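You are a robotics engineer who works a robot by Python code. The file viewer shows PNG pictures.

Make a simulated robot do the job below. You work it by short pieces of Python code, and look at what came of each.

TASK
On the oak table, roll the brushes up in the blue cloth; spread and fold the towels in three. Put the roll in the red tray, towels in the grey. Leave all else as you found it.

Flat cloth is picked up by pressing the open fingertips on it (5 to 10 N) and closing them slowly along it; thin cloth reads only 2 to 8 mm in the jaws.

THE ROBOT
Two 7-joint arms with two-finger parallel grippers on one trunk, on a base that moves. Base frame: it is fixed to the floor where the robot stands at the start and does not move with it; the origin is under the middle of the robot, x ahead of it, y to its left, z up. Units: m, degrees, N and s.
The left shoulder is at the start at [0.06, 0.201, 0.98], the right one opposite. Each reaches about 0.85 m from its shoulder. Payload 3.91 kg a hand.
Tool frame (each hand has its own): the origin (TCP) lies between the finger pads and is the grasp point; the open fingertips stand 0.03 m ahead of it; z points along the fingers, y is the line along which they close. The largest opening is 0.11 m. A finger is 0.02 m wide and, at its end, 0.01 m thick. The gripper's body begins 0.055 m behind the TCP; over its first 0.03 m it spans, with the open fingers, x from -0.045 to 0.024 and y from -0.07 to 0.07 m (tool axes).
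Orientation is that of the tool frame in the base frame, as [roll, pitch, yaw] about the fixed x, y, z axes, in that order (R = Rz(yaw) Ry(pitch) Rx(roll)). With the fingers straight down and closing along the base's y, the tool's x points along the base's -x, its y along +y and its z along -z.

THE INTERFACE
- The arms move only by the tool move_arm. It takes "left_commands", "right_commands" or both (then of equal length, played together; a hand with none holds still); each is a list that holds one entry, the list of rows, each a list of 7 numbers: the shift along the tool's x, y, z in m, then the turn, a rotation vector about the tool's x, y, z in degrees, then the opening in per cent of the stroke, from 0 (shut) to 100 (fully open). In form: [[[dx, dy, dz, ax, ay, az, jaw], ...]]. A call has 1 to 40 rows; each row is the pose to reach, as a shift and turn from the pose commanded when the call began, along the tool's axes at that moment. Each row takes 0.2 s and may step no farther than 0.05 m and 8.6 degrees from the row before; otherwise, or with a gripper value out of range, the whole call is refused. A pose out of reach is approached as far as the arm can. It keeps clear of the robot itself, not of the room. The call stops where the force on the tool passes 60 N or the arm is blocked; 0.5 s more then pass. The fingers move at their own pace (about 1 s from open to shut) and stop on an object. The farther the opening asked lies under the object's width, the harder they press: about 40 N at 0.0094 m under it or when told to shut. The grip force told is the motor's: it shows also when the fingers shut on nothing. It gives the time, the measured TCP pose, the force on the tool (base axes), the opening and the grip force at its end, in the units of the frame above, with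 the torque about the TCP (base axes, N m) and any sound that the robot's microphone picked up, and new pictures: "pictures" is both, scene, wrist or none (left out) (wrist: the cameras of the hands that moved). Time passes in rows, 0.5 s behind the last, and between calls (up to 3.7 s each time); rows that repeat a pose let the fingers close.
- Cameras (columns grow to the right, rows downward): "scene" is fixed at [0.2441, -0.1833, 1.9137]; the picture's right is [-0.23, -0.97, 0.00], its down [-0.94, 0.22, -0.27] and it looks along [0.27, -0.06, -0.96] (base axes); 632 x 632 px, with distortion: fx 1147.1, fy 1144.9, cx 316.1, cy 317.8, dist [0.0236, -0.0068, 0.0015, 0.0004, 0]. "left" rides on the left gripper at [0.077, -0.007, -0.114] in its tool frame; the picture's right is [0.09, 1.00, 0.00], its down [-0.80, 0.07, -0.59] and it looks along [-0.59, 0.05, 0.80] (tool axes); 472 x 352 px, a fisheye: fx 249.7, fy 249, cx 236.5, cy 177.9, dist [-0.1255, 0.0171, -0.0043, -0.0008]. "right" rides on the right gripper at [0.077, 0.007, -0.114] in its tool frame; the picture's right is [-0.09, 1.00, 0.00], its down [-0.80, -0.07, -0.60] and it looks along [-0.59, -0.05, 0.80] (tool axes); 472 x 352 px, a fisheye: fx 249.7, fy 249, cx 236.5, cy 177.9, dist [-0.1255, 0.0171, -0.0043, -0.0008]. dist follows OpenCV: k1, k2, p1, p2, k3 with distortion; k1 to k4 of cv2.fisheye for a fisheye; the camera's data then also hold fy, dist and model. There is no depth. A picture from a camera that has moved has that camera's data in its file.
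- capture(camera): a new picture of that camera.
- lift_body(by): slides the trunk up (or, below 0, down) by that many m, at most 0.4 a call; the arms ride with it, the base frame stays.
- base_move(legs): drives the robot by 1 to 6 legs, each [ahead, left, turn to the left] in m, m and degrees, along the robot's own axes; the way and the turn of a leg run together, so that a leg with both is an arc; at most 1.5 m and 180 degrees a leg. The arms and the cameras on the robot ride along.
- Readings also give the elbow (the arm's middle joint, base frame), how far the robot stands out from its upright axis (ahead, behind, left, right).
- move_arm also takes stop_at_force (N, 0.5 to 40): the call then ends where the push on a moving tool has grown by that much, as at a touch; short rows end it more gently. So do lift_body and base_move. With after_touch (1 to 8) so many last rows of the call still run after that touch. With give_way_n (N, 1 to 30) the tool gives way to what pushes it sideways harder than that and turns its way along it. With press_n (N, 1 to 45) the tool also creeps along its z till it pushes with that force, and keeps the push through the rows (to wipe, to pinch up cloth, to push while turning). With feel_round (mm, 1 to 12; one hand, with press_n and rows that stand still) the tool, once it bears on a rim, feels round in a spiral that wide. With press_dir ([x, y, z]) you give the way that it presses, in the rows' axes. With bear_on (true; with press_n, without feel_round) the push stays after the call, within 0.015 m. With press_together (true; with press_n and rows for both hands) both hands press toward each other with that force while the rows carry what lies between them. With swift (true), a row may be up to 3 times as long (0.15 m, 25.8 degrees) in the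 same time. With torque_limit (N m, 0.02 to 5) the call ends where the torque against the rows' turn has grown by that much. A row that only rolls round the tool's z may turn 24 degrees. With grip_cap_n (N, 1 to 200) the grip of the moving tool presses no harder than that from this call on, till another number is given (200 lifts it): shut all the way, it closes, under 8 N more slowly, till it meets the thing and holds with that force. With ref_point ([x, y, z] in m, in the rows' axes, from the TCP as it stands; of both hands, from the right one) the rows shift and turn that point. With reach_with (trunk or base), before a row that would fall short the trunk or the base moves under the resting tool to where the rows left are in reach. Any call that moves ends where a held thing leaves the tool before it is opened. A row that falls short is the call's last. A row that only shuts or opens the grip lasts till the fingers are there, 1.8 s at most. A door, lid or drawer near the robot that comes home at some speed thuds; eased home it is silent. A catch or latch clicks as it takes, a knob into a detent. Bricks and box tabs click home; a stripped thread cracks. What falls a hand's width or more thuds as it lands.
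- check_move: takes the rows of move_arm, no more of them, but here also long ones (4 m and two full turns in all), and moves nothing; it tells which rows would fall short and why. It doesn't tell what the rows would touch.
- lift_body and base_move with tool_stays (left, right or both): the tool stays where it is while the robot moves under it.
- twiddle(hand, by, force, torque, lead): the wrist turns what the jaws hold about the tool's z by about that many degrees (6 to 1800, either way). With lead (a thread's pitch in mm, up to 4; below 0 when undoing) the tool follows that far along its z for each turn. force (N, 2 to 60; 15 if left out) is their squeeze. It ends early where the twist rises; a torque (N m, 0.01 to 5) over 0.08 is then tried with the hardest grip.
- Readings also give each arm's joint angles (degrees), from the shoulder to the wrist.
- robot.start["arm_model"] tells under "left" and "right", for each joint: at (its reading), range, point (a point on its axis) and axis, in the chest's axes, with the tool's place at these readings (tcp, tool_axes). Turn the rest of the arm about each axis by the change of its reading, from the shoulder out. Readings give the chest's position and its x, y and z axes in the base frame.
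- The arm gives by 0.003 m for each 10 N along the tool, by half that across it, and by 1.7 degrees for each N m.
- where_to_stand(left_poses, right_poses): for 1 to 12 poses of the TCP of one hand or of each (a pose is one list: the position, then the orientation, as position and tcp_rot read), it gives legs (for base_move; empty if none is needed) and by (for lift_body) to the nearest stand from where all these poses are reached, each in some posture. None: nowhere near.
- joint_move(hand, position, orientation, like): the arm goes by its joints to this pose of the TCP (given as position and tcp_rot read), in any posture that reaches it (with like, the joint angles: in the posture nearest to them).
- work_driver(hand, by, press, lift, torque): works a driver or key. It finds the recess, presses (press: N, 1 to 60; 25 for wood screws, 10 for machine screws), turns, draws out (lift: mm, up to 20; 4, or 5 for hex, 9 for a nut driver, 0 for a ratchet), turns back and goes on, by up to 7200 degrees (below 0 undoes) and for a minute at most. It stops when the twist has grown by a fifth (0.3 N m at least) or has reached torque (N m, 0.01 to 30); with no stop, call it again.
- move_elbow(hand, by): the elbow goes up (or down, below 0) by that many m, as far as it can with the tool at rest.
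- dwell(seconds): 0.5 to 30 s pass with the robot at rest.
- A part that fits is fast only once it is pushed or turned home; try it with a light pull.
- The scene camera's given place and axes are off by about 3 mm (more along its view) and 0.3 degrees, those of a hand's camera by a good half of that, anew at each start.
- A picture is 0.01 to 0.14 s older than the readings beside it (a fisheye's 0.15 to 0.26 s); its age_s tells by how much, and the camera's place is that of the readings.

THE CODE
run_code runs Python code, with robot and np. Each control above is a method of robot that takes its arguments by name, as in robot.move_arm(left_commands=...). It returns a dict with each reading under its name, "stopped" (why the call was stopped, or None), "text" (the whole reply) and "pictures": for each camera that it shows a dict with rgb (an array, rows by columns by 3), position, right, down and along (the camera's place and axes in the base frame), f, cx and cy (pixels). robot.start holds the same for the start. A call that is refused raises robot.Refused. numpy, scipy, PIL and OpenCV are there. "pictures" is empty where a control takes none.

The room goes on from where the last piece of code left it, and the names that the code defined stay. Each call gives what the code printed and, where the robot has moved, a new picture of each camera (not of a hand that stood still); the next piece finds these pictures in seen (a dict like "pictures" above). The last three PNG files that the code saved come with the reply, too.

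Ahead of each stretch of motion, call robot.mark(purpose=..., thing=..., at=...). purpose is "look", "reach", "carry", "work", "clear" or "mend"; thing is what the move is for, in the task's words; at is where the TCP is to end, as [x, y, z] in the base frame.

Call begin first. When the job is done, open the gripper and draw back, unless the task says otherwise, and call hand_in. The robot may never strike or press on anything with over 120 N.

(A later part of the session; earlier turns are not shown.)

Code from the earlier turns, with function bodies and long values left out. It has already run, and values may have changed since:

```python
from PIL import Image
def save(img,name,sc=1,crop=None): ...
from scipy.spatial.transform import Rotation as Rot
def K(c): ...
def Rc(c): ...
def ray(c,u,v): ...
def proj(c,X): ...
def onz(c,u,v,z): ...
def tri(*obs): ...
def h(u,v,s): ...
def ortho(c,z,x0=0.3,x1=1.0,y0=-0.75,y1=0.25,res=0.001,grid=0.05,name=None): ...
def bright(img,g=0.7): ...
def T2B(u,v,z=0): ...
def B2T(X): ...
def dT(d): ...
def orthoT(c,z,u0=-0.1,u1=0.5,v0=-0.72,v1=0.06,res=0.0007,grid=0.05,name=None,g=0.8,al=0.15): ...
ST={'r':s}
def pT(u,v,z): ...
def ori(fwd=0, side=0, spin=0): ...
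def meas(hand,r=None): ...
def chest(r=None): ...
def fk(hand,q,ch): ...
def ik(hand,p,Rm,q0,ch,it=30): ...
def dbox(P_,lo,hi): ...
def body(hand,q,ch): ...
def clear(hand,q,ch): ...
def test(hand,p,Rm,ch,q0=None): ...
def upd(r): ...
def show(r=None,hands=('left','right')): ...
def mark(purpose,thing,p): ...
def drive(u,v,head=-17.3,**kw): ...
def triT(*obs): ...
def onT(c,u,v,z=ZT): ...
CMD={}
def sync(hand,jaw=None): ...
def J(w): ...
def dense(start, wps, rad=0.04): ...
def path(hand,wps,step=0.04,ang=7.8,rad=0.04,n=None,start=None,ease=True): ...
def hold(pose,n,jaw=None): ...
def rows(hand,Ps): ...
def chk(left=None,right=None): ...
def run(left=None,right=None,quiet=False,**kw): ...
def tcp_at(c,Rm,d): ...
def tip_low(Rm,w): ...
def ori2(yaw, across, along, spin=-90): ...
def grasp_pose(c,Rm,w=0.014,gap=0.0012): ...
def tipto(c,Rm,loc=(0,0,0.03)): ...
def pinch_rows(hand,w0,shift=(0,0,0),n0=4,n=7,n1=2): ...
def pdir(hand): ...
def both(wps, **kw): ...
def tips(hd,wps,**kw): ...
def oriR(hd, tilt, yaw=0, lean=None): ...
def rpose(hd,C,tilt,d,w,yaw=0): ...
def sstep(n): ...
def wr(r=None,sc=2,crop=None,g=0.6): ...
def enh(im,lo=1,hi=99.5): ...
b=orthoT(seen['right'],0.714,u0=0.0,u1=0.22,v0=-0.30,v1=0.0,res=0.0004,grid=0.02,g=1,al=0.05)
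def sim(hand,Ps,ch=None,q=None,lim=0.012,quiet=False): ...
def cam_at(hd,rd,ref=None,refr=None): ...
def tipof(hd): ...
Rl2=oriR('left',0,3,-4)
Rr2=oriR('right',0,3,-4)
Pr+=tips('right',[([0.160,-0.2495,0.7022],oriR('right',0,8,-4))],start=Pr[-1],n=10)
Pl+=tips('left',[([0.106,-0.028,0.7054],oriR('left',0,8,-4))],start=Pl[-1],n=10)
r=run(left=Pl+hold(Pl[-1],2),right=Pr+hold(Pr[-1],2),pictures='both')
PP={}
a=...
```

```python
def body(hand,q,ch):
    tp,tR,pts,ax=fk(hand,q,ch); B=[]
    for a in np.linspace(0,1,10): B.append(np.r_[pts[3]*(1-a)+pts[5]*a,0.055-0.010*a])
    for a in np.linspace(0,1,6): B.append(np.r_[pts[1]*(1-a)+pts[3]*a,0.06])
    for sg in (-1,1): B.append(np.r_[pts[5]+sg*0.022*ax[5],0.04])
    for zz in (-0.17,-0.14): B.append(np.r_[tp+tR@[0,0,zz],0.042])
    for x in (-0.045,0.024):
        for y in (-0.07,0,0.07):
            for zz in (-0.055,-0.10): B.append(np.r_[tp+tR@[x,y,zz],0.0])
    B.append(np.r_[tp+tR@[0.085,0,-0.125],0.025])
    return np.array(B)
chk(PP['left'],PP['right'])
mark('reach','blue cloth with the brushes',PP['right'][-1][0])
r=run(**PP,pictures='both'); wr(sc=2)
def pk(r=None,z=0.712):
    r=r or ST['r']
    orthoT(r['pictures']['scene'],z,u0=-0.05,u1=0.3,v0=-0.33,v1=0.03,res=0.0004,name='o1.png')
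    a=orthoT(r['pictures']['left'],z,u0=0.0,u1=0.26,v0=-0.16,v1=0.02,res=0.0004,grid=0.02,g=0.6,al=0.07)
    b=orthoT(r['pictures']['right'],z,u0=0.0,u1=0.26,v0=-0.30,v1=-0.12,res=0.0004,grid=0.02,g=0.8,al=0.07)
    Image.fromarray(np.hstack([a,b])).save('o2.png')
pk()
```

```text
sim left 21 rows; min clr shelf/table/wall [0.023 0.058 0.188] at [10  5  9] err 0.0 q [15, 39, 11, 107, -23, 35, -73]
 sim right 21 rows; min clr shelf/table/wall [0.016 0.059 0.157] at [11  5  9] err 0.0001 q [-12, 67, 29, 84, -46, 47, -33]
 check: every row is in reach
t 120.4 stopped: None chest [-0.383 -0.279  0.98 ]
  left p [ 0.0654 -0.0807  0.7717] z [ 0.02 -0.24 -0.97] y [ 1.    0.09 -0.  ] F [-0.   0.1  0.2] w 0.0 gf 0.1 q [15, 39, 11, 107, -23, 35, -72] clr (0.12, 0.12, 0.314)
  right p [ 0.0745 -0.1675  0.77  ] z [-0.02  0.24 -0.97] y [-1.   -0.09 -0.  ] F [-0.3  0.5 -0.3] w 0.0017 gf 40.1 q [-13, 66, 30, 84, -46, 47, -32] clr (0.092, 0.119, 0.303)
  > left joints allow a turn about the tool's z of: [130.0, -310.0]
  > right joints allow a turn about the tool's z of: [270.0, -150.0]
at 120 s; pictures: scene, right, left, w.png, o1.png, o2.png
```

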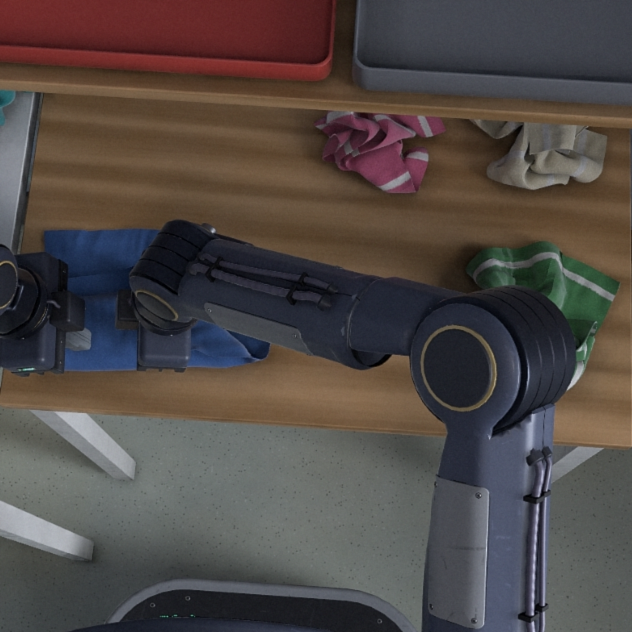

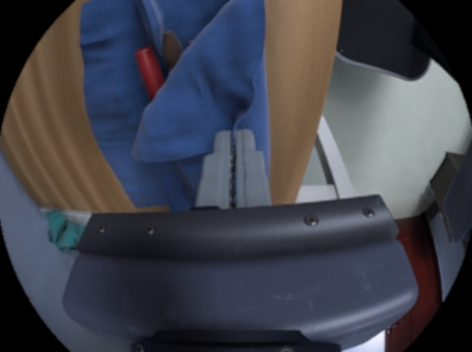

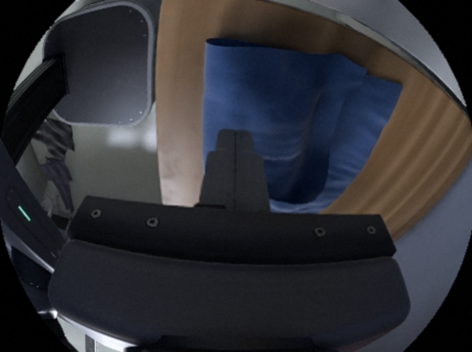

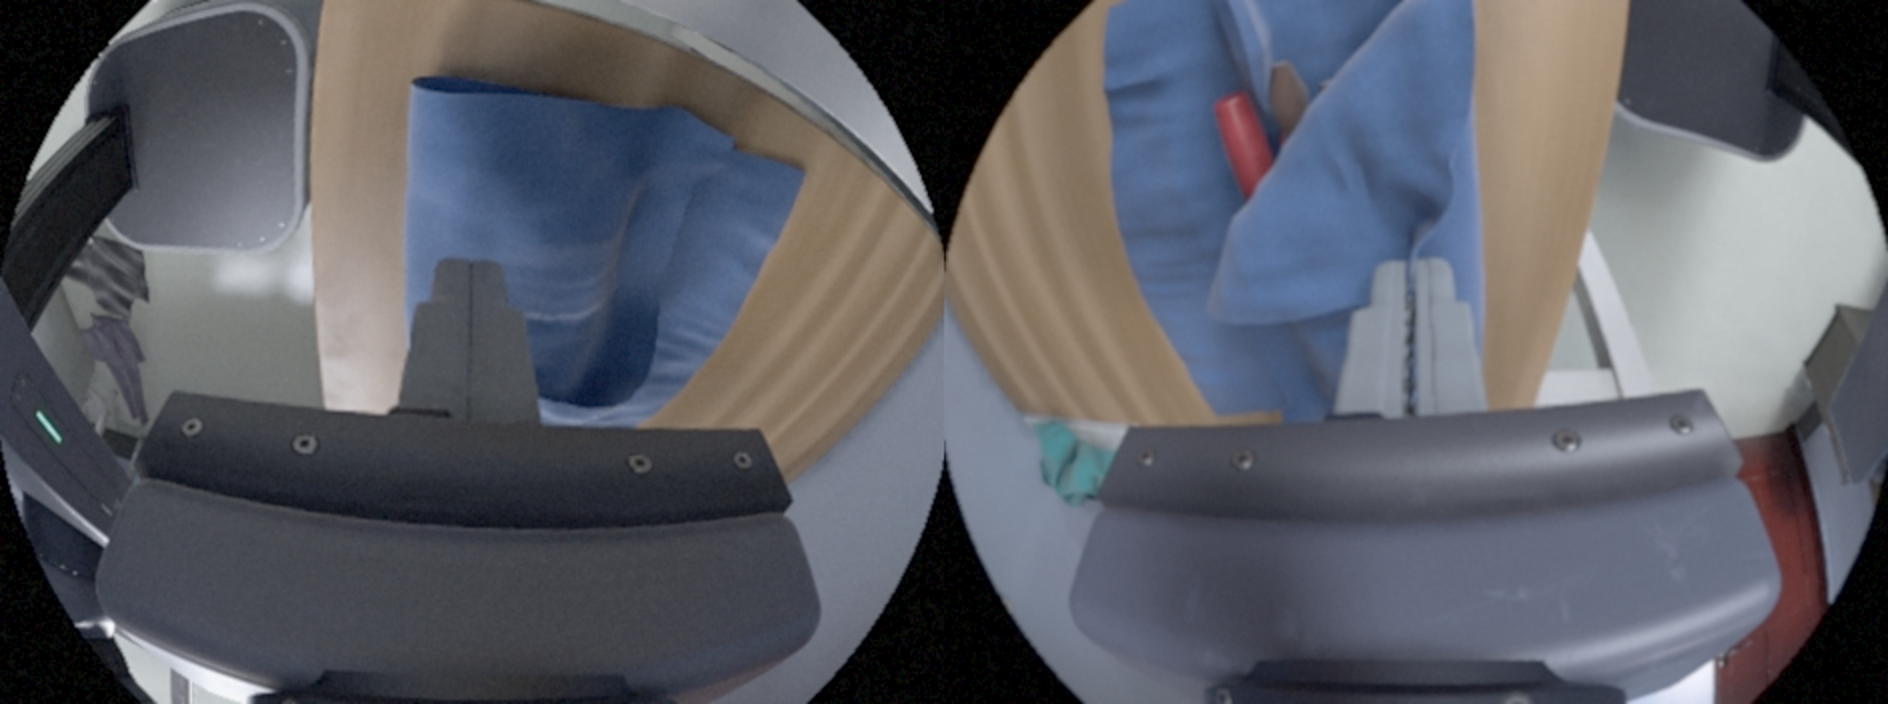

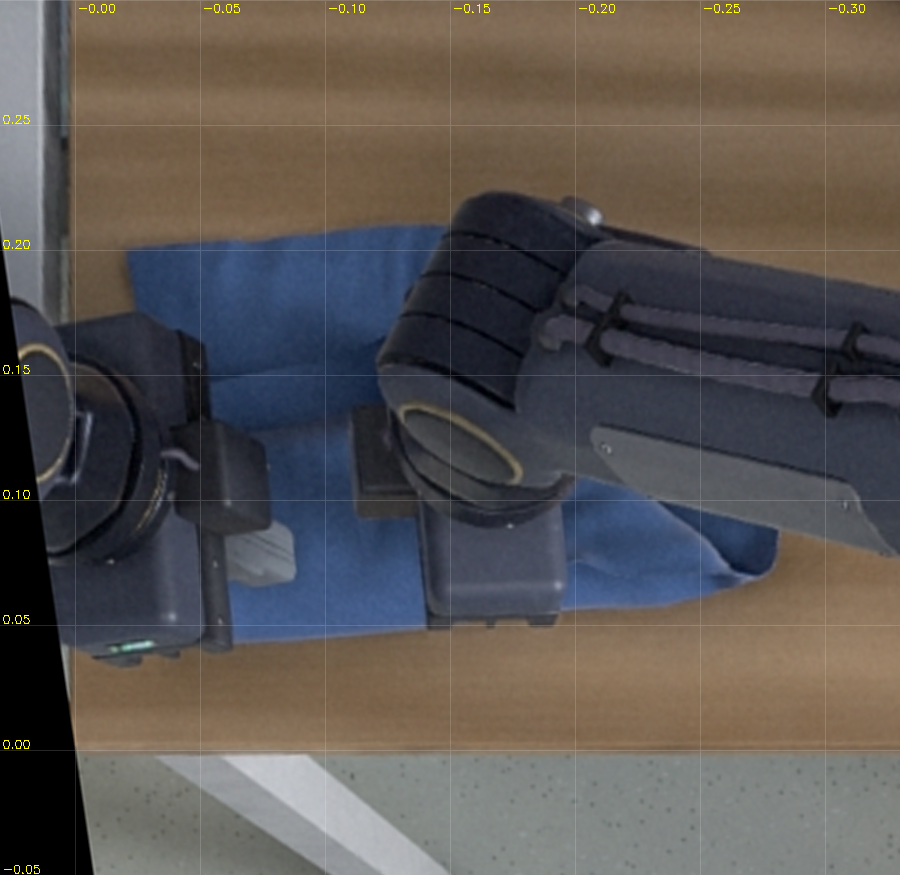

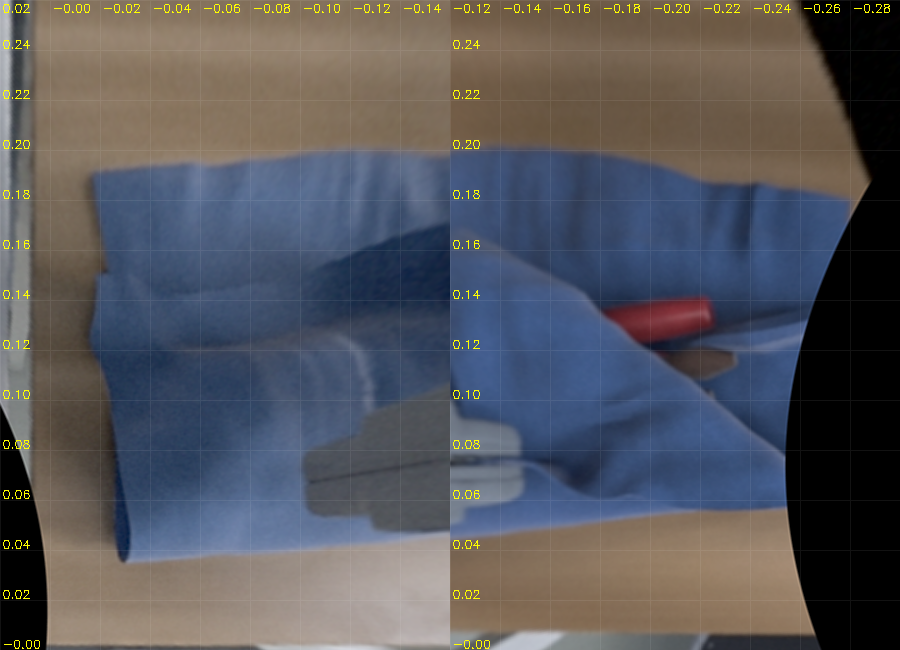

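```python
Ra=oriR('right',-8,6,2)
a=tips('right',[([0.115,-0.225,0.738],oriR('right',0,6,6)),([0.142,-0.252,0.724],Ra),([0.143,-0.254,0.7035],Ra)],n=9,rad=0.01)
a+=tips('right',[([0.156,-0.255,0.7035],Ra)],start=a[-1],n=3)
b=tips('right',[([0.156,-0.255,0.714],Ra,J(0.03)),([0.156,-0.255,0.718],Ra,J(0.04))],start=a[-1],n=3); a+=b+hold(b[-1],2)
a+=tips('right',[([0.160,-0.285,0.740],oriR('right',4,6,14))],start=a[-1],n=5)
sim('right',a)
mark('mend','blue cloth',a[-1][0])
r=run(right=a,pictures='both'); save(bright(r['pictures']['right']['rgb']),'r.png',2)
orthoT(r['pictures']['scene'],0.712,u0=-0.05,u1=0.3,v0=-0.33,v1=0.03,res=0.0004,name='o1.png')
```

```text
sim right 22 rows; min clr shelf/table/wall [0.029 0.077 0.204] at [14  8 11] err 0.0002 q [4, 63, 31, 81, -46, 49, -52]
t 125.9 stopped: None chest [-0.383 -0.279  0.979]
  right p [ 0.159  -0.2927  0.768 ] z [ 0.04  0.25 -0.97] y [-0.99 -0.1  -0.07] F [-0.3  0.4 -0.1] w 0.0403 gf 0.0 q [4, 63, 30, 81, -46, 49, -52] clr (0.038, 0.111, 0.222)
  > right joints allow a turn about the tool's z of: [290.0, -130.0]
at 126 s; pictures: scene, right, r.png, o1.png
```

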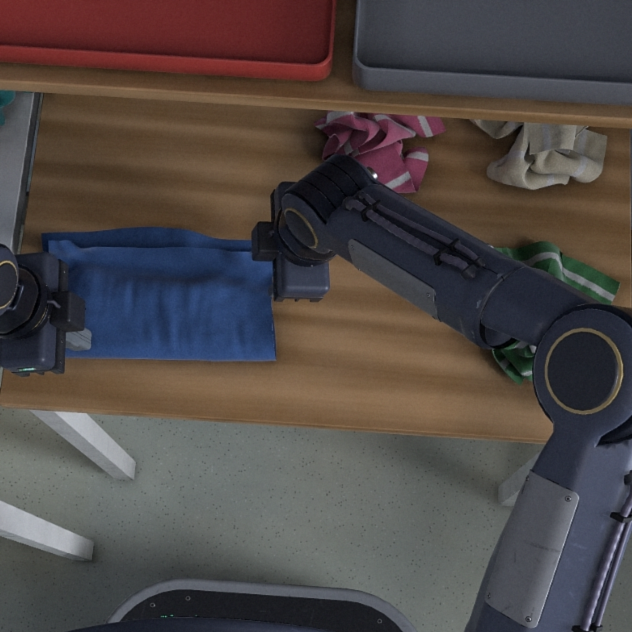

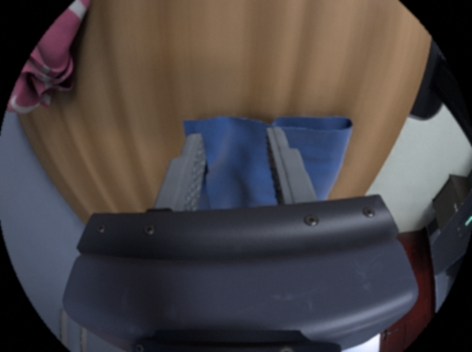

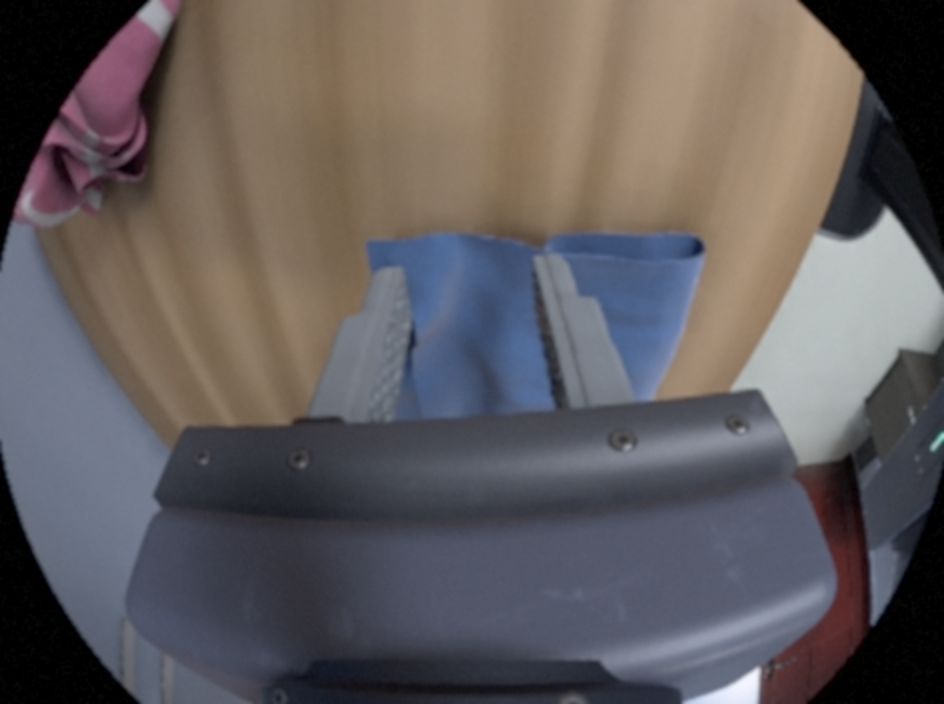

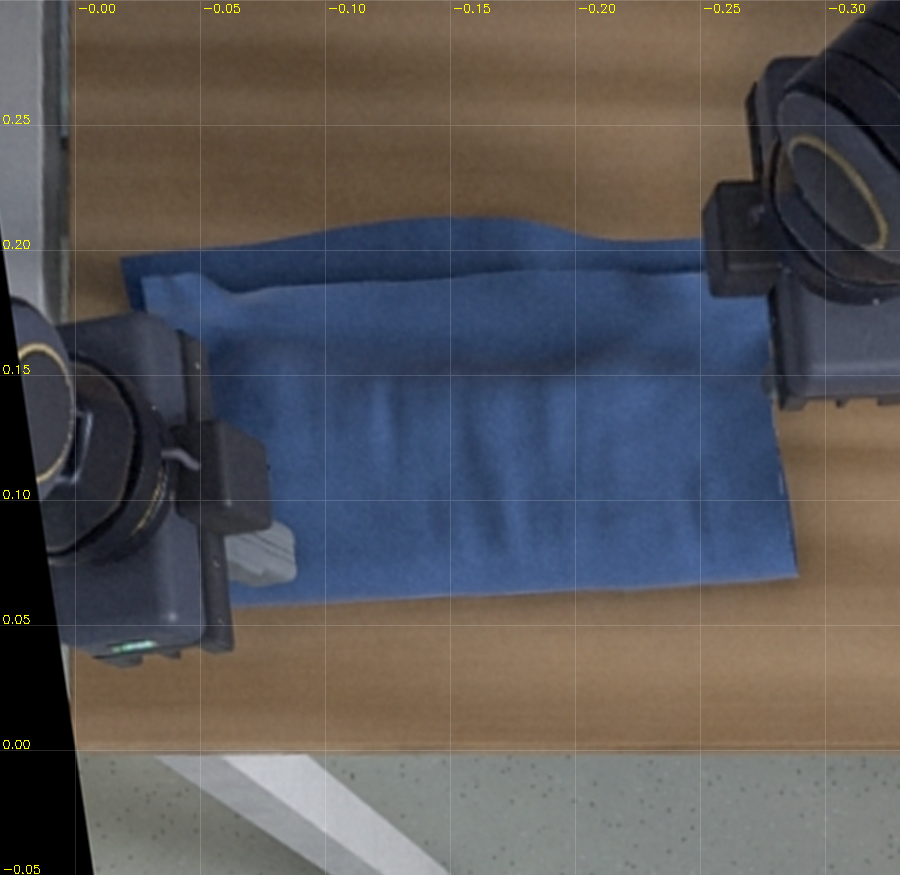

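```python
import time
Rl=oriR('left',0,3,12); Rr=oriR('right',0,3,12)
Pl=tips('left',[([0.126,-0.090,0.735],Rl),([0.126,-0.090,0.7215],Rl)],n=9,rad=0.01)
Pr=tips('right',[([0.135,-0.215,0.745],Rr,J(0.01)),([0.130,-0.158,0.738],Rr,0.),([0.130,-0.158,0.7215],Rr)],n=9,rad=0.01)
chk(Pl,Pr)
mark('work','blue cloth with the brushes',Pr[-1][0])
r=run(left=Pl,right=Pr,pictures='none',quiet=True)
r=run(left=hold(CMD['left'],5),right=hold(CMD['right'],5),press_n=3,press_dir=[float(x) for x in (np.array([0,0,1.]))],pictures='none')
print(tipof('left'),tipof('right'))
```

```text
 sim left 9 rows; min clr shelf/table/wall [0.067 0.1   0.253] at [6 8 7] err 0.0001 q [13, 48, 10, 92, -25, 41, -74]
 sim right 9 rows; min clr shelf/table/wall [0.038 0.1   0.224] at [0 8 0] err 0.0001 q [-13, 74, 28, 70, -45, 53, -38]
 check: every row is in reach
t 129.8 stopped: None chest [-0.383 -0.279  0.98 ]
  left p [ 0.1259 -0.0847  0.746 ] z [ 0.01 -0.22 -0.98] y [ 1.    0.06 -0.  ] F [-0.2 -0.1  0.6] w 0.0 gf 0.1 q [13, 49, 11, 93, -24, 40, -74] clr (0.076, 0.096, 0.253)
  right p [ 0.1301 -0.1624  0.7473] z [-0.01  0.21 -0.98] y [-1.   -0.05 -0.  ] F [-0.3 -0.1  3.2] w 0.0 gf 18.6 q [-13, 74, 28, 70, -46, 52, -38] clr (0.062, 0.097, 0.249)
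  > left joints allow a turn about the tool's z of: [120.0, -160.0]
  > right joints allow a turn about the tool's z of: [160.0, -140.0]
[ 0.12622586 -0.09118185  0.71671116] [ 0.12978006 -0.15608424  0.71796655]
at 130 s; pictures: scene, right, left
```

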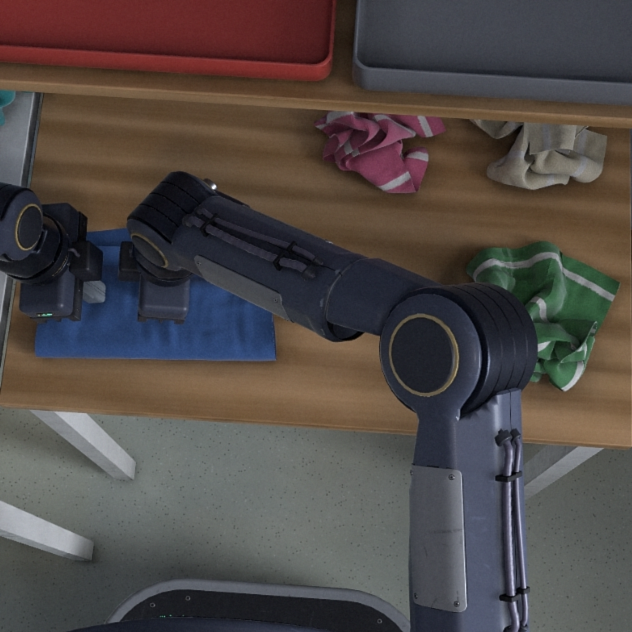

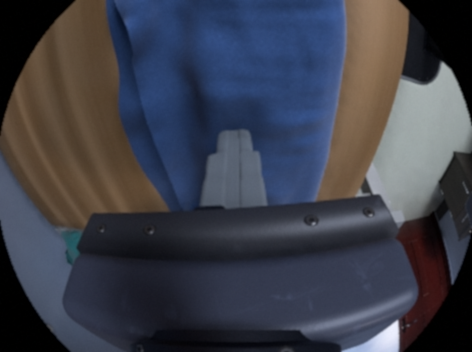

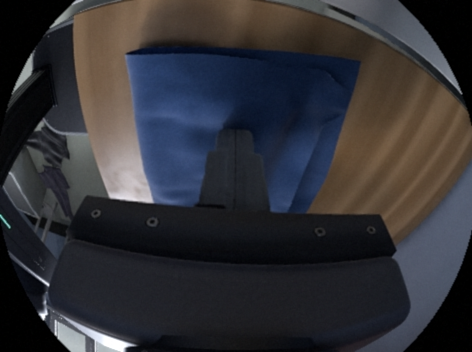

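```python
import os,glob
fs=sorted(glob.glob('/workdir/runs/start0/*'),key=os.path.getmtime); print([(os.path.basename(f),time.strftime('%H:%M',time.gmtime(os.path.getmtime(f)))) for f in fs[:3]],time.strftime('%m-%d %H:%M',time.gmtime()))
Pl=tips('left',[([0.066,-0.093,0.7163],CMD['left'][1])],n=11)
Pr=tips('right',[([0.070,-0.159,0.7172],CMD['right'][1])],n=11)
r=run(left=Pl,right=Pr,pictures='both'); pk()
```

```text
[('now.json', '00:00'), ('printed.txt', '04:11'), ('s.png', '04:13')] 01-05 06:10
t 132.6 stopped: None chest [-0.384 -0.279  0.98 ]
  left p [ 0.0659 -0.0864  0.7463] z [ 0.01 -0.22 -0.98] y [ 1.    0.06 -0.  ] F [-0.  -0.3  2.5] w 0.0 gf 0.1 q [14, 43, 9, 106, -26, 32, -71] clr (0.128, 0.095, 0.314)
  right p [ 0.0706 -0.1652  0.7473] z [-0.01  0.21 -0.98] y [-1.   -0.05 -0.  ] F [ 0.1 -0.8  6.4] w 0.0 gf 18.7 q [-15, 68, 26, 84, -47, 45, -28] clr (0.107, 0.097, 0.309)
  > left joints allow a turn about the tool's z of: [130.0, -170.0]
  > right joints allow a turn about the tool's z of: [170.0, -150.0]
at 133 s; pictures: scene, right, left, o1.png, o2.png
```

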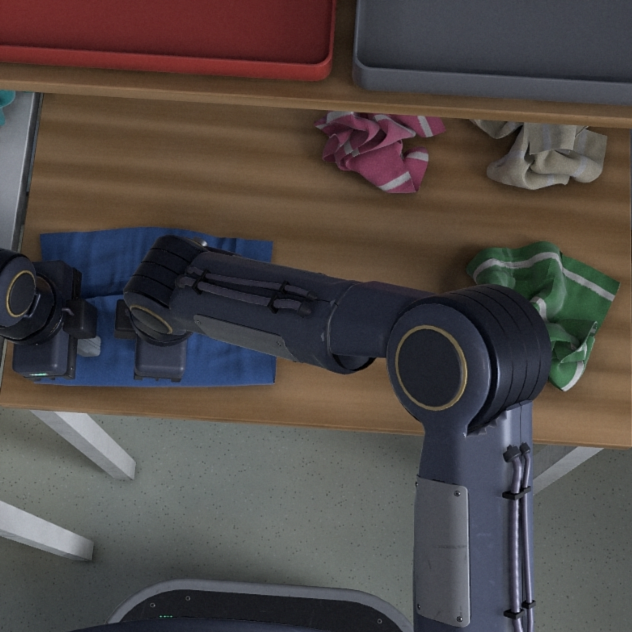

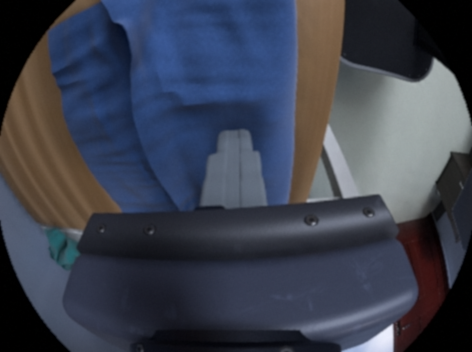

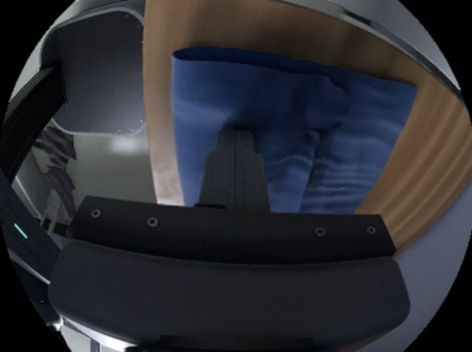

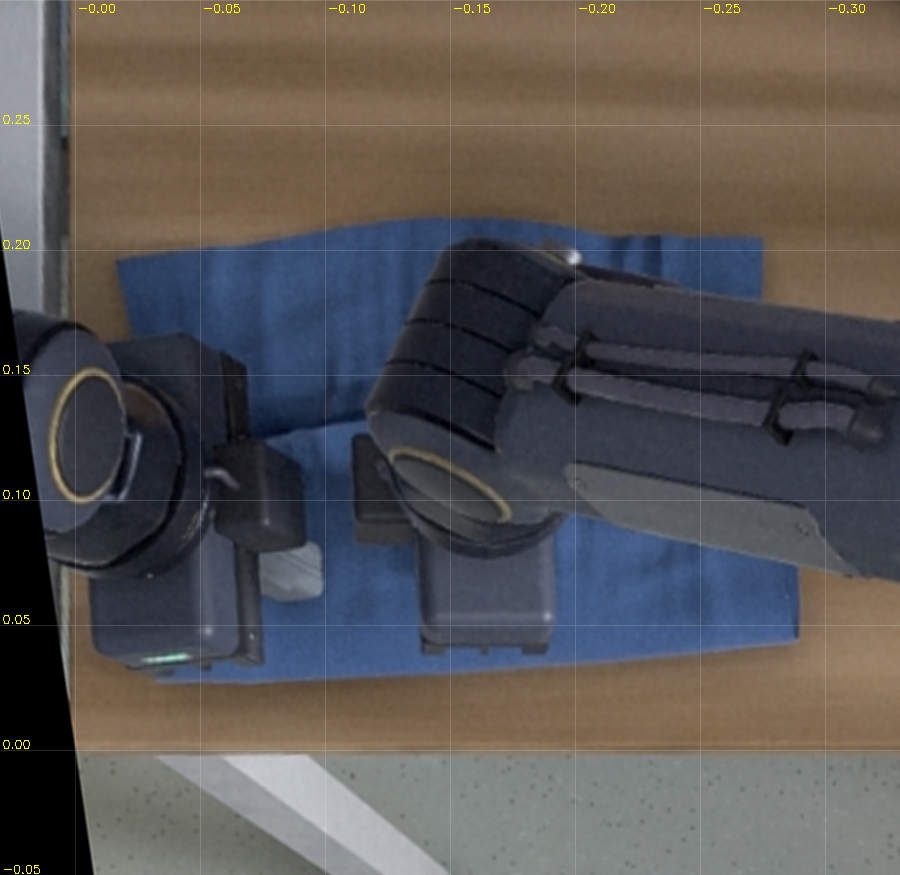

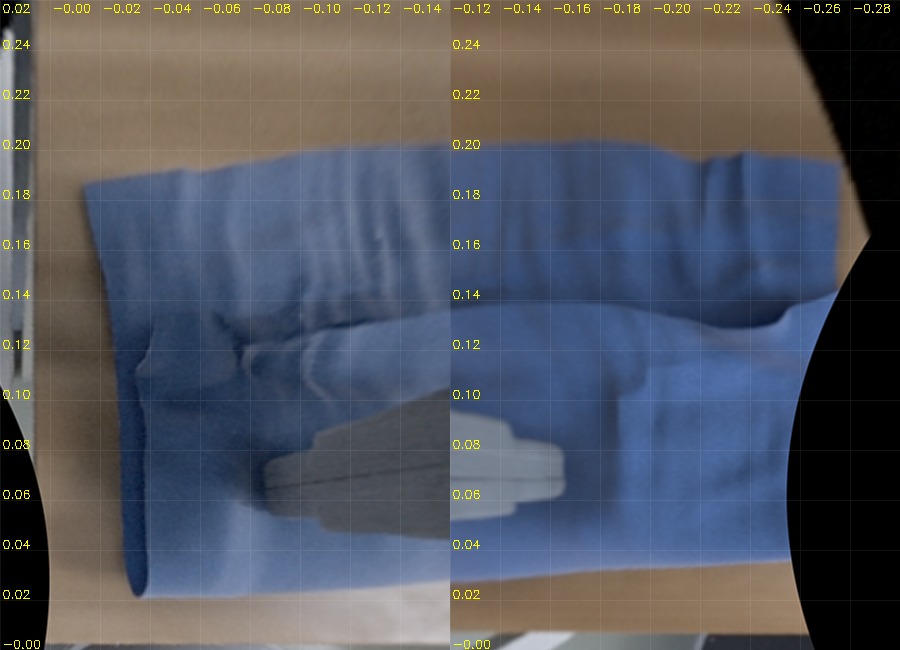

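```python
LEAN=14; YAW=4.0; ax_u=np.array([np.cos(np.radians(YAW)),np.sin(np.radians(YAW)),0])
PP={}
for hd,c0,wf in (('left',[0.0705,-0.090,0.7064],0.026),('right',[0.0775,-0.172,0.7064],0.025)):
    Rm=oriR(hd,0,YAW); p=tipto(c0,Rm); t0=tipof(hd)
    a=tips(hd,[(t0+[0,0,0.014],CMD[hd][1],J(0.02)),([c0[0],c0[1],0.733],Rm,J(0.095))],n=4,rad=0.005); a+=hold(a[-1],3)
    a+=path(hd,[(p,)],start=a[-1],n=4)
    ws=np.r_[np.linspace(0.095,0.045,10)[1:],np.linspace(0.045,wf,8)[1:]]
    a+=[[p-ax_u*(0.095-w)/2*0.92,Rm,J(w)] for w in ws]; a+=hold(a[-1],4)
    PP[hd]=a
chk(PP['left'],PP['right'])
mark('work','blue cloth with the brushes',PP['right'][-1][0])
r=run(**PP,pictures='both',grip_cap_n=14); wr(sc=2.6,crop=(60,0,420,240))
orthoT(r['pictures']['scene'],0.712,u0=-0.05,u1=0.3,v0=-0.33,v1=0.03,res=0.0004,name='o1.png')
```

```text
sim left 31 rows; min clr shelf/table/wall [0.117 0.083 0.308] at [ 3 10  3] err 0.0002 q [15, 42, 8, 112, -26, 27, -72]
 sim right 31 rows; min clr shelf/table/wall [0.093 0.083 0.299] at [ 3 10  3] err 0.0002 q [-13, 67, 25, 92, -49, 38, -27]
 check: every row is in reach
t 139.2 stopped: None chest [-0.384 -0.279  0.98 ]
  left p [ 0.0382 -0.0846  0.7347] z [ 0.02 -0.24 -0.97] y [ 1.    0.06 -0.  ] F [ 0.6 -1.5  0.3] w 0.0442 gf 11.8 q [16, 42, 9, 112, -27, 26, -72] clr (0.158, 0.083, 0.341)
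  right p [ 0.045  -0.1817  0.7356] z [-0.02  0.24 -0.97] y [-1.   -0.07  0.  ] F [-0.2  1.8  1.8] w 0.0457 gf 12.0 q [-13, 66, 25, 92, -48, 38, -27] clr (0.134, 0.084, 0.333)
  > left joints allow a turn about the tool's z of: [130.0, -320.0]
  > right joints allow a turn about the tool's z of: [280.0, -160.0]
at 139 s; pictures: scene, right, left, w.png, o1.png
```

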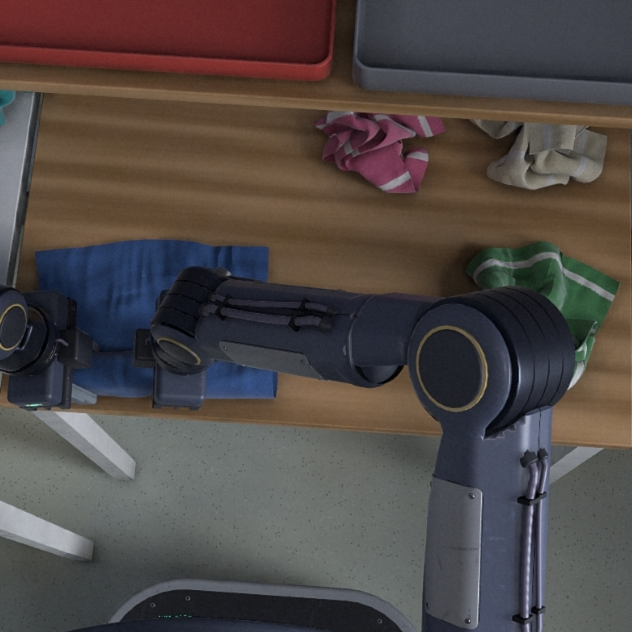

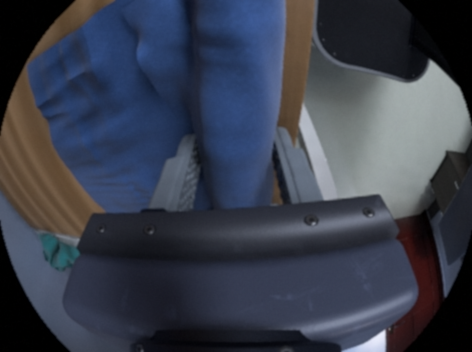

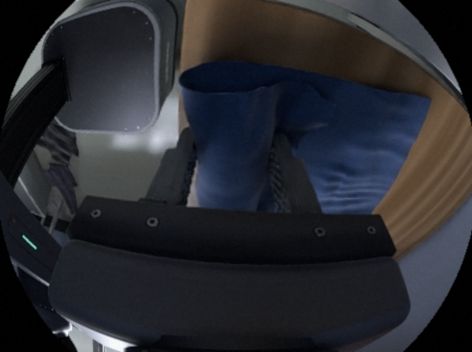

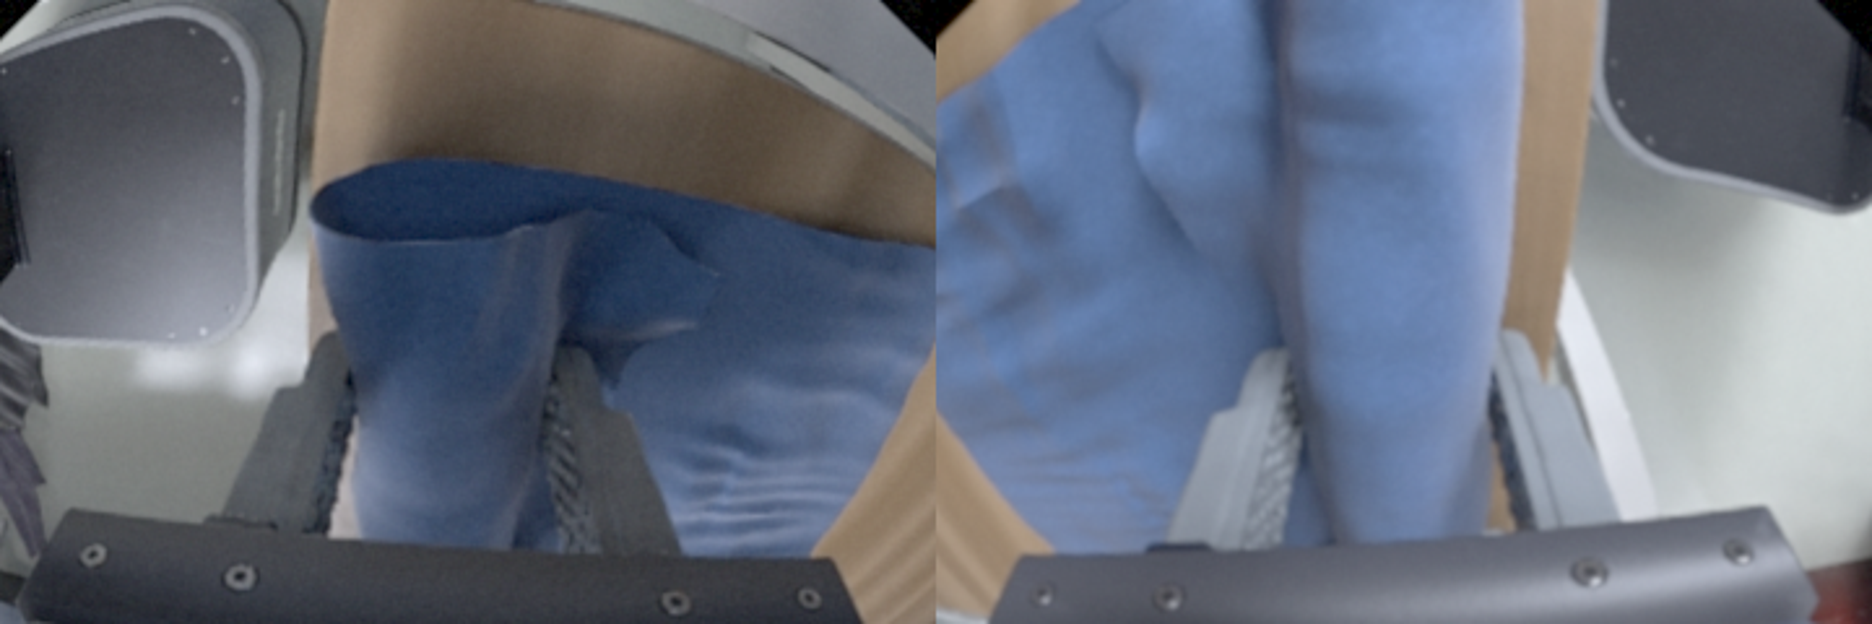

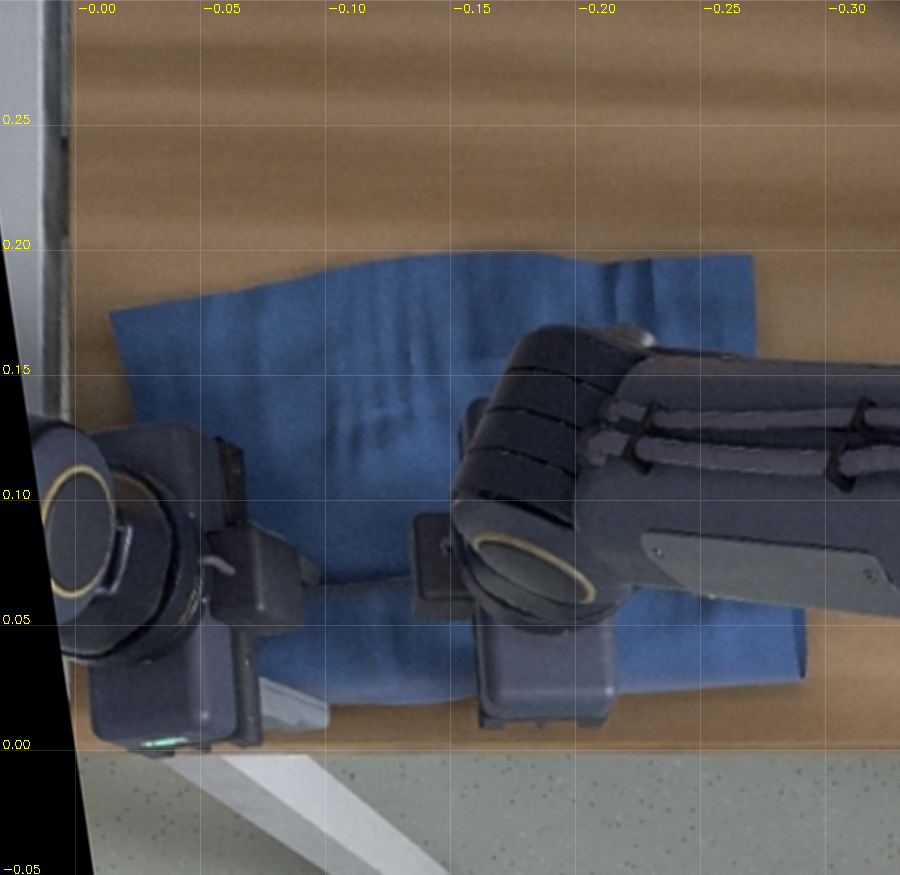

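```python
def pivot_local(hd,w): return np.array([0.008,(1 if hd=='left' else -1)*(w/2+0.006),0.026])
def roll_rows(hd,t0,t1,yaw,n=12,w=None,jaw=None):
    p,Rm,j=CMD[hd]; w=w or ST['r'][hd+'_grip_width']; loc=pivot_local(hd,w); Pv=p+Rm@loc; out=[]
    ax=np.array([-np.sin(np.radians(yaw)),np.cos(np.radians(yaw)),0])
    for t in sstep(n):
        Rk=Rot.from_rotvec(ax*np.radians(-(t1-t0)*t)).as_matrix()@Rm
        out.append([Pv-Rk@loc,Rk,j if jaw is None else jaw])
    return out,Pv
r=upd(robot.dwell(seconds=0.5)); show()
PP={};PV={}
for hd in ('left','right'):
    a,PV[hd]=roll_rows(hd,0,-55,4.0,n=14); PP[hd]=hold(CMD[hd],4)+a+hold(a[-1],1)
print(PV); sim('left',PP['left']);sim('right',PP['right'])
if min(r['left_grip_force'],r['right_grip_force'])>4:
    r=run(**PP,press_n=4.5,press_dir=pdir('left'),pictures='both'); wr(sc=2.6,crop=(60,0,420,240))
    orthoT(r['pictures']['scene'],0.73,u0=-0.05,u1=0.3,v0=-0.33,v1=0.03,res=0.0004,name='o1.png')
```

```text
t 139.7 stopped: None chest [-0.384 -0.279  0.98 ]
  left p [ 0.0381 -0.0846  0.7346] z [ 0.01 -0.24 -0.97] y [ 1.    0.06 -0.  ] F [ 0.5 -1.7  0.6] w 0.0442 gf 11.6 q [16, 42, 9, 112, -27, 26, -72] clr (0.158, 0.083, 0.341)
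  right p [ 0.0449 -0.1817  0.7355] z [-0.02  0.24 -0.97] y [-1.   -0.07  0.  ] F [0.  2.3 1.7] w 0.0457 gf 12.1 q [-13, 66, 25, 92, -48, 38, -27] clr (0.134, 0.084, 0.333)
{'left': array([ 0.06612649, -0.08133776,  0.70753441]), 'right': array([ 0.07373517, -0.18099366,  0.70833449])}
 sim left 19 rows; min clr shelf/table/wall [0.064 0.016 0.174] at [13 17 17] err 0.0001 q [15, 73, 10, 57, -10, 103, -73]
 sim right 19 rows; min clr shelf/table/wall [0.065 0.017 0.158] at [12 17 17] err 0.0001 q [-14, 101, 38, 20, -19, 113, -50]
t 143.1 stopped: stopped in row 15 (left hand): the held thing left the tool; the commanded pose is now the measured one chest [-0.384 -0.279  0.98 ]
  left p [ 0.0593 -0.0831  0.7401] z [-0.58 -0.28 -0.76] y [ 0.79  0.05 -0.62] F [-0.6  0.5  2.7] w 0.0251 gf 0.1 q [16, 61, 11, 76, -14, 80, -75] clr (0.071, 0.035, 0.228)
  right p [ 0.0667 -0.1813  0.7403] z [-0.62  0.21 -0.76] y [-0.78 -0.05  0.62] F [-0.5 -0.5  3.2] w 0.0249 gf 0.0 q [-8, 86, 35, 52, -24, 86, -48] clr (0.071, 0.035, 0.208)
  > left joints allow a turn about the tool's z of: [120.0, -290.0]
  > right joints allow a turn about the tool's z of: [250.0, -130.0]
  > stopped in row 15 (left hand): the held thing left the tool; the commanded pose is now the measured one
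at 143 s; pictures: scene, right, left, w.png, o1.png
```

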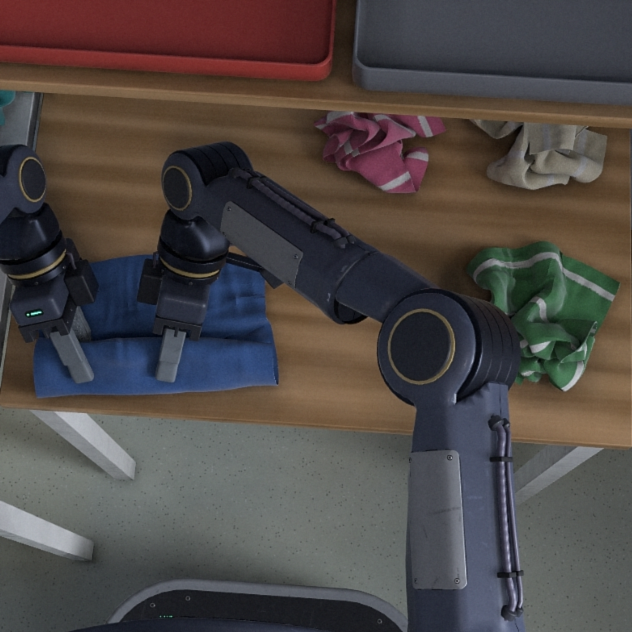

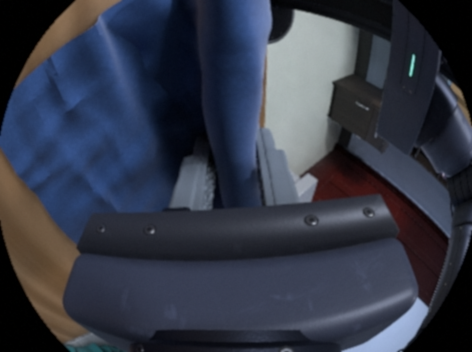

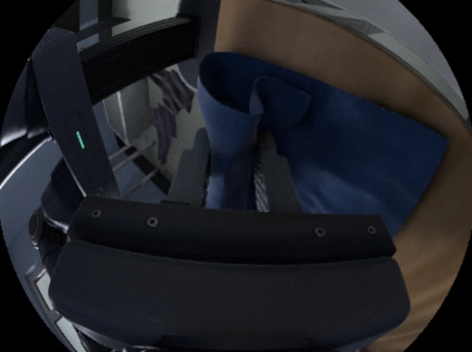

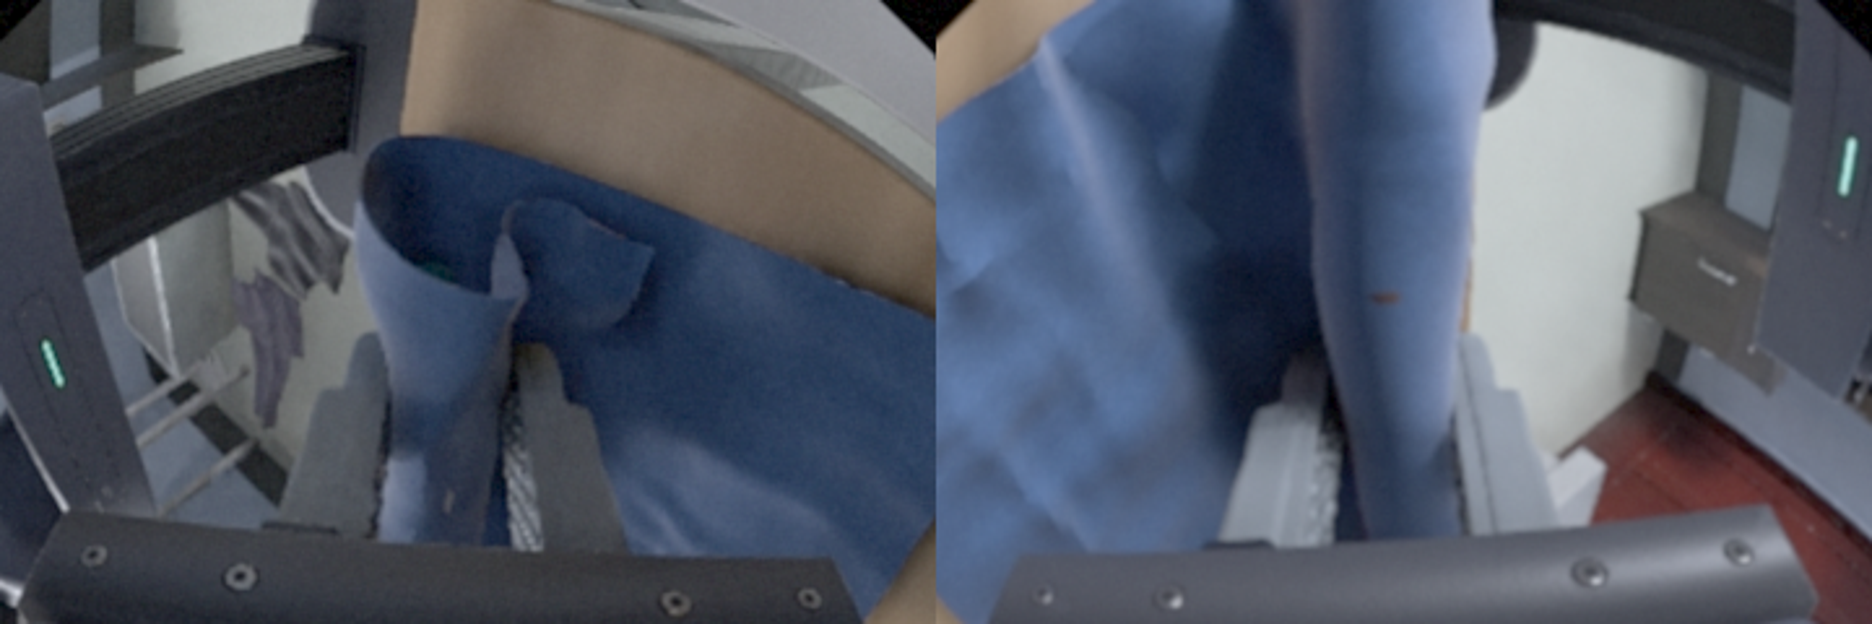

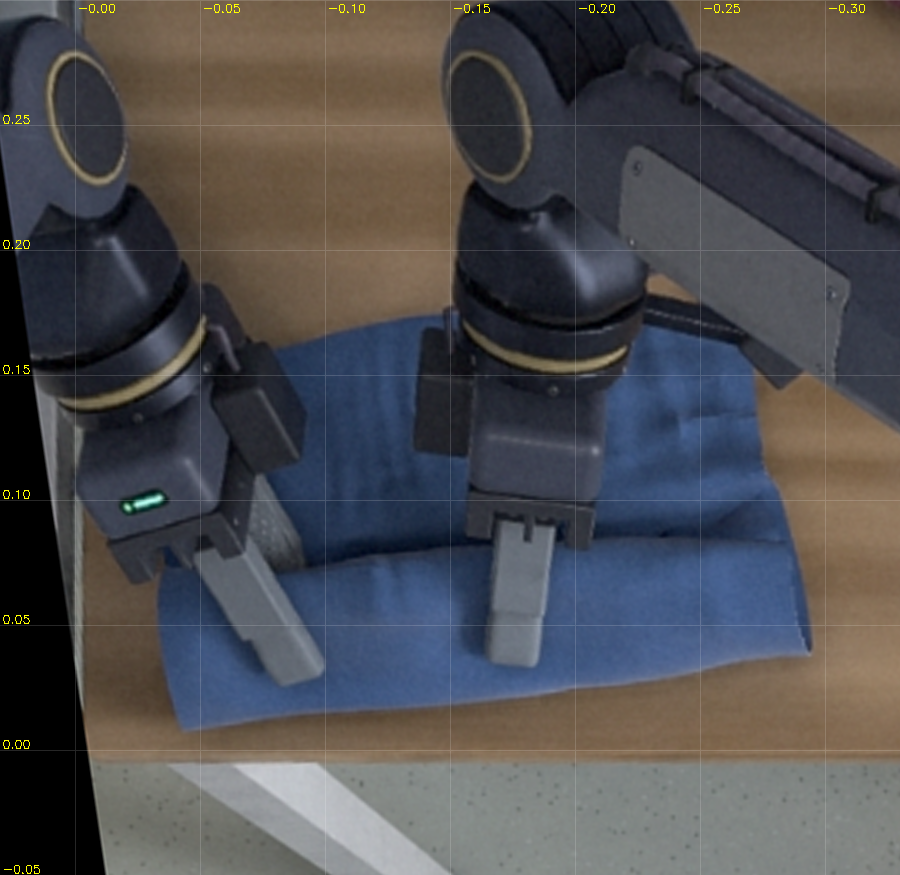

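```python
p,Rm,_=CMD['left']; q=p+Rm[:,1]*0.003
r=run(left=[[p+Rm[:,1]*0.0015,Rm,J(0.02)],[q,Rm,J(0.008)]]+hold([q,Rm,J(0.008)],9),press_n=5,press_dir=pdir('left'),bear_on=True,pictures='none')
p,Rm,_=CMD['right']; up=-Rm[:,2]; yy=Rm[:,1]
a=[[p+[0,0,0.003]+yy*0.003,Rm,J(0.031)],[p+[0,0,0.003]+yy*0.006,Rm,J(0.037)]]; a+=hold(a[-1],2)
Rb_=oriR('right',0,5)
a+=path('right',[(a[-1][0]+up*0.036,),(tipto([0.056,-0.176,0.756],Rb_),Rb_,J(0.092))],start=a[-1],n=10,rad=0.012)
a+=hold(a[-1],1)+tips('right',[([0.056,-0.176,0.735],Rb_)],start=a[-1],n=3)
sim('right',a)
mark('work','blue cloth with the brushes',a[-1][0])
r=run(right=a,pictures='both'); show(hands=('left',))
save(np.hstack([bright(robot.capture(camera='left')['pictures']['left']['rgb'],0.55),bright(r['pictures']['right']['rgb'])]),'w.png',2)
orthoT(r['pictures']['scene'],0.722,u0=-0.05,u1=0.3,v0=-0.33,v1=0.03,res=0.0004,name='o1.png')
```

```text
t 146.0 stopped: None chest [-0.383 -0.279  0.98 ]
  left p [ 0.0626 -0.0827  0.7401] z [-0.58 -0.29 -0.76] y [ 0.78  0.04 -0.62] F [-0.3 -0.6  5.6] w 0.0174 gf 12.0 q [16, 61, 12, 75, -14, 80, -75] clr (0.069, 0.034, 0.224)
  > left joints allow a turn about the tool's z of: [120.0, -290.0]
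 sim right 18 rows; min clr shelf/table/wall [0.037 0.039 0.201] at [6 0 5] err 0.0002 q [-12, 64, 27, 90, -45, 42, -32]
t 149.9 stopped: None chest [-0.383 -0.279  0.98 ]
  right p [ 0.0579 -0.183   0.7641] z [-0.02  0.24 -0.97] y [-1.   -0.09 -0.  ] F [-0.4  0.6 -0.3] w 0.0902 gf 0.0 q [-12, 64, 27, 90, -46, 43, -31] clr (0.11, 0.112, 0.32)
  > right joints allow a turn about the tool's z of: [280.0, -150.0]
t 149.9 stopped: None chest [-0.383 -0.279  0.98 ]
  left p [ 0.063  -0.0826  0.7392] z [-0.58 -0.29 -0.76] y [ 0.79  0.05 -0.61] F [ 0.3 -0.1  4.7] w 0.0168 gf 11.8 q [16, 61, 12, 76, -14, 80, -75] clr (0.069, 0.035, 0.225)
  > right joints allow a turn about the tool's z of: [280.0, -150.0]
at 150 s; pictures: scene, right, left, w.png, o1.png
```

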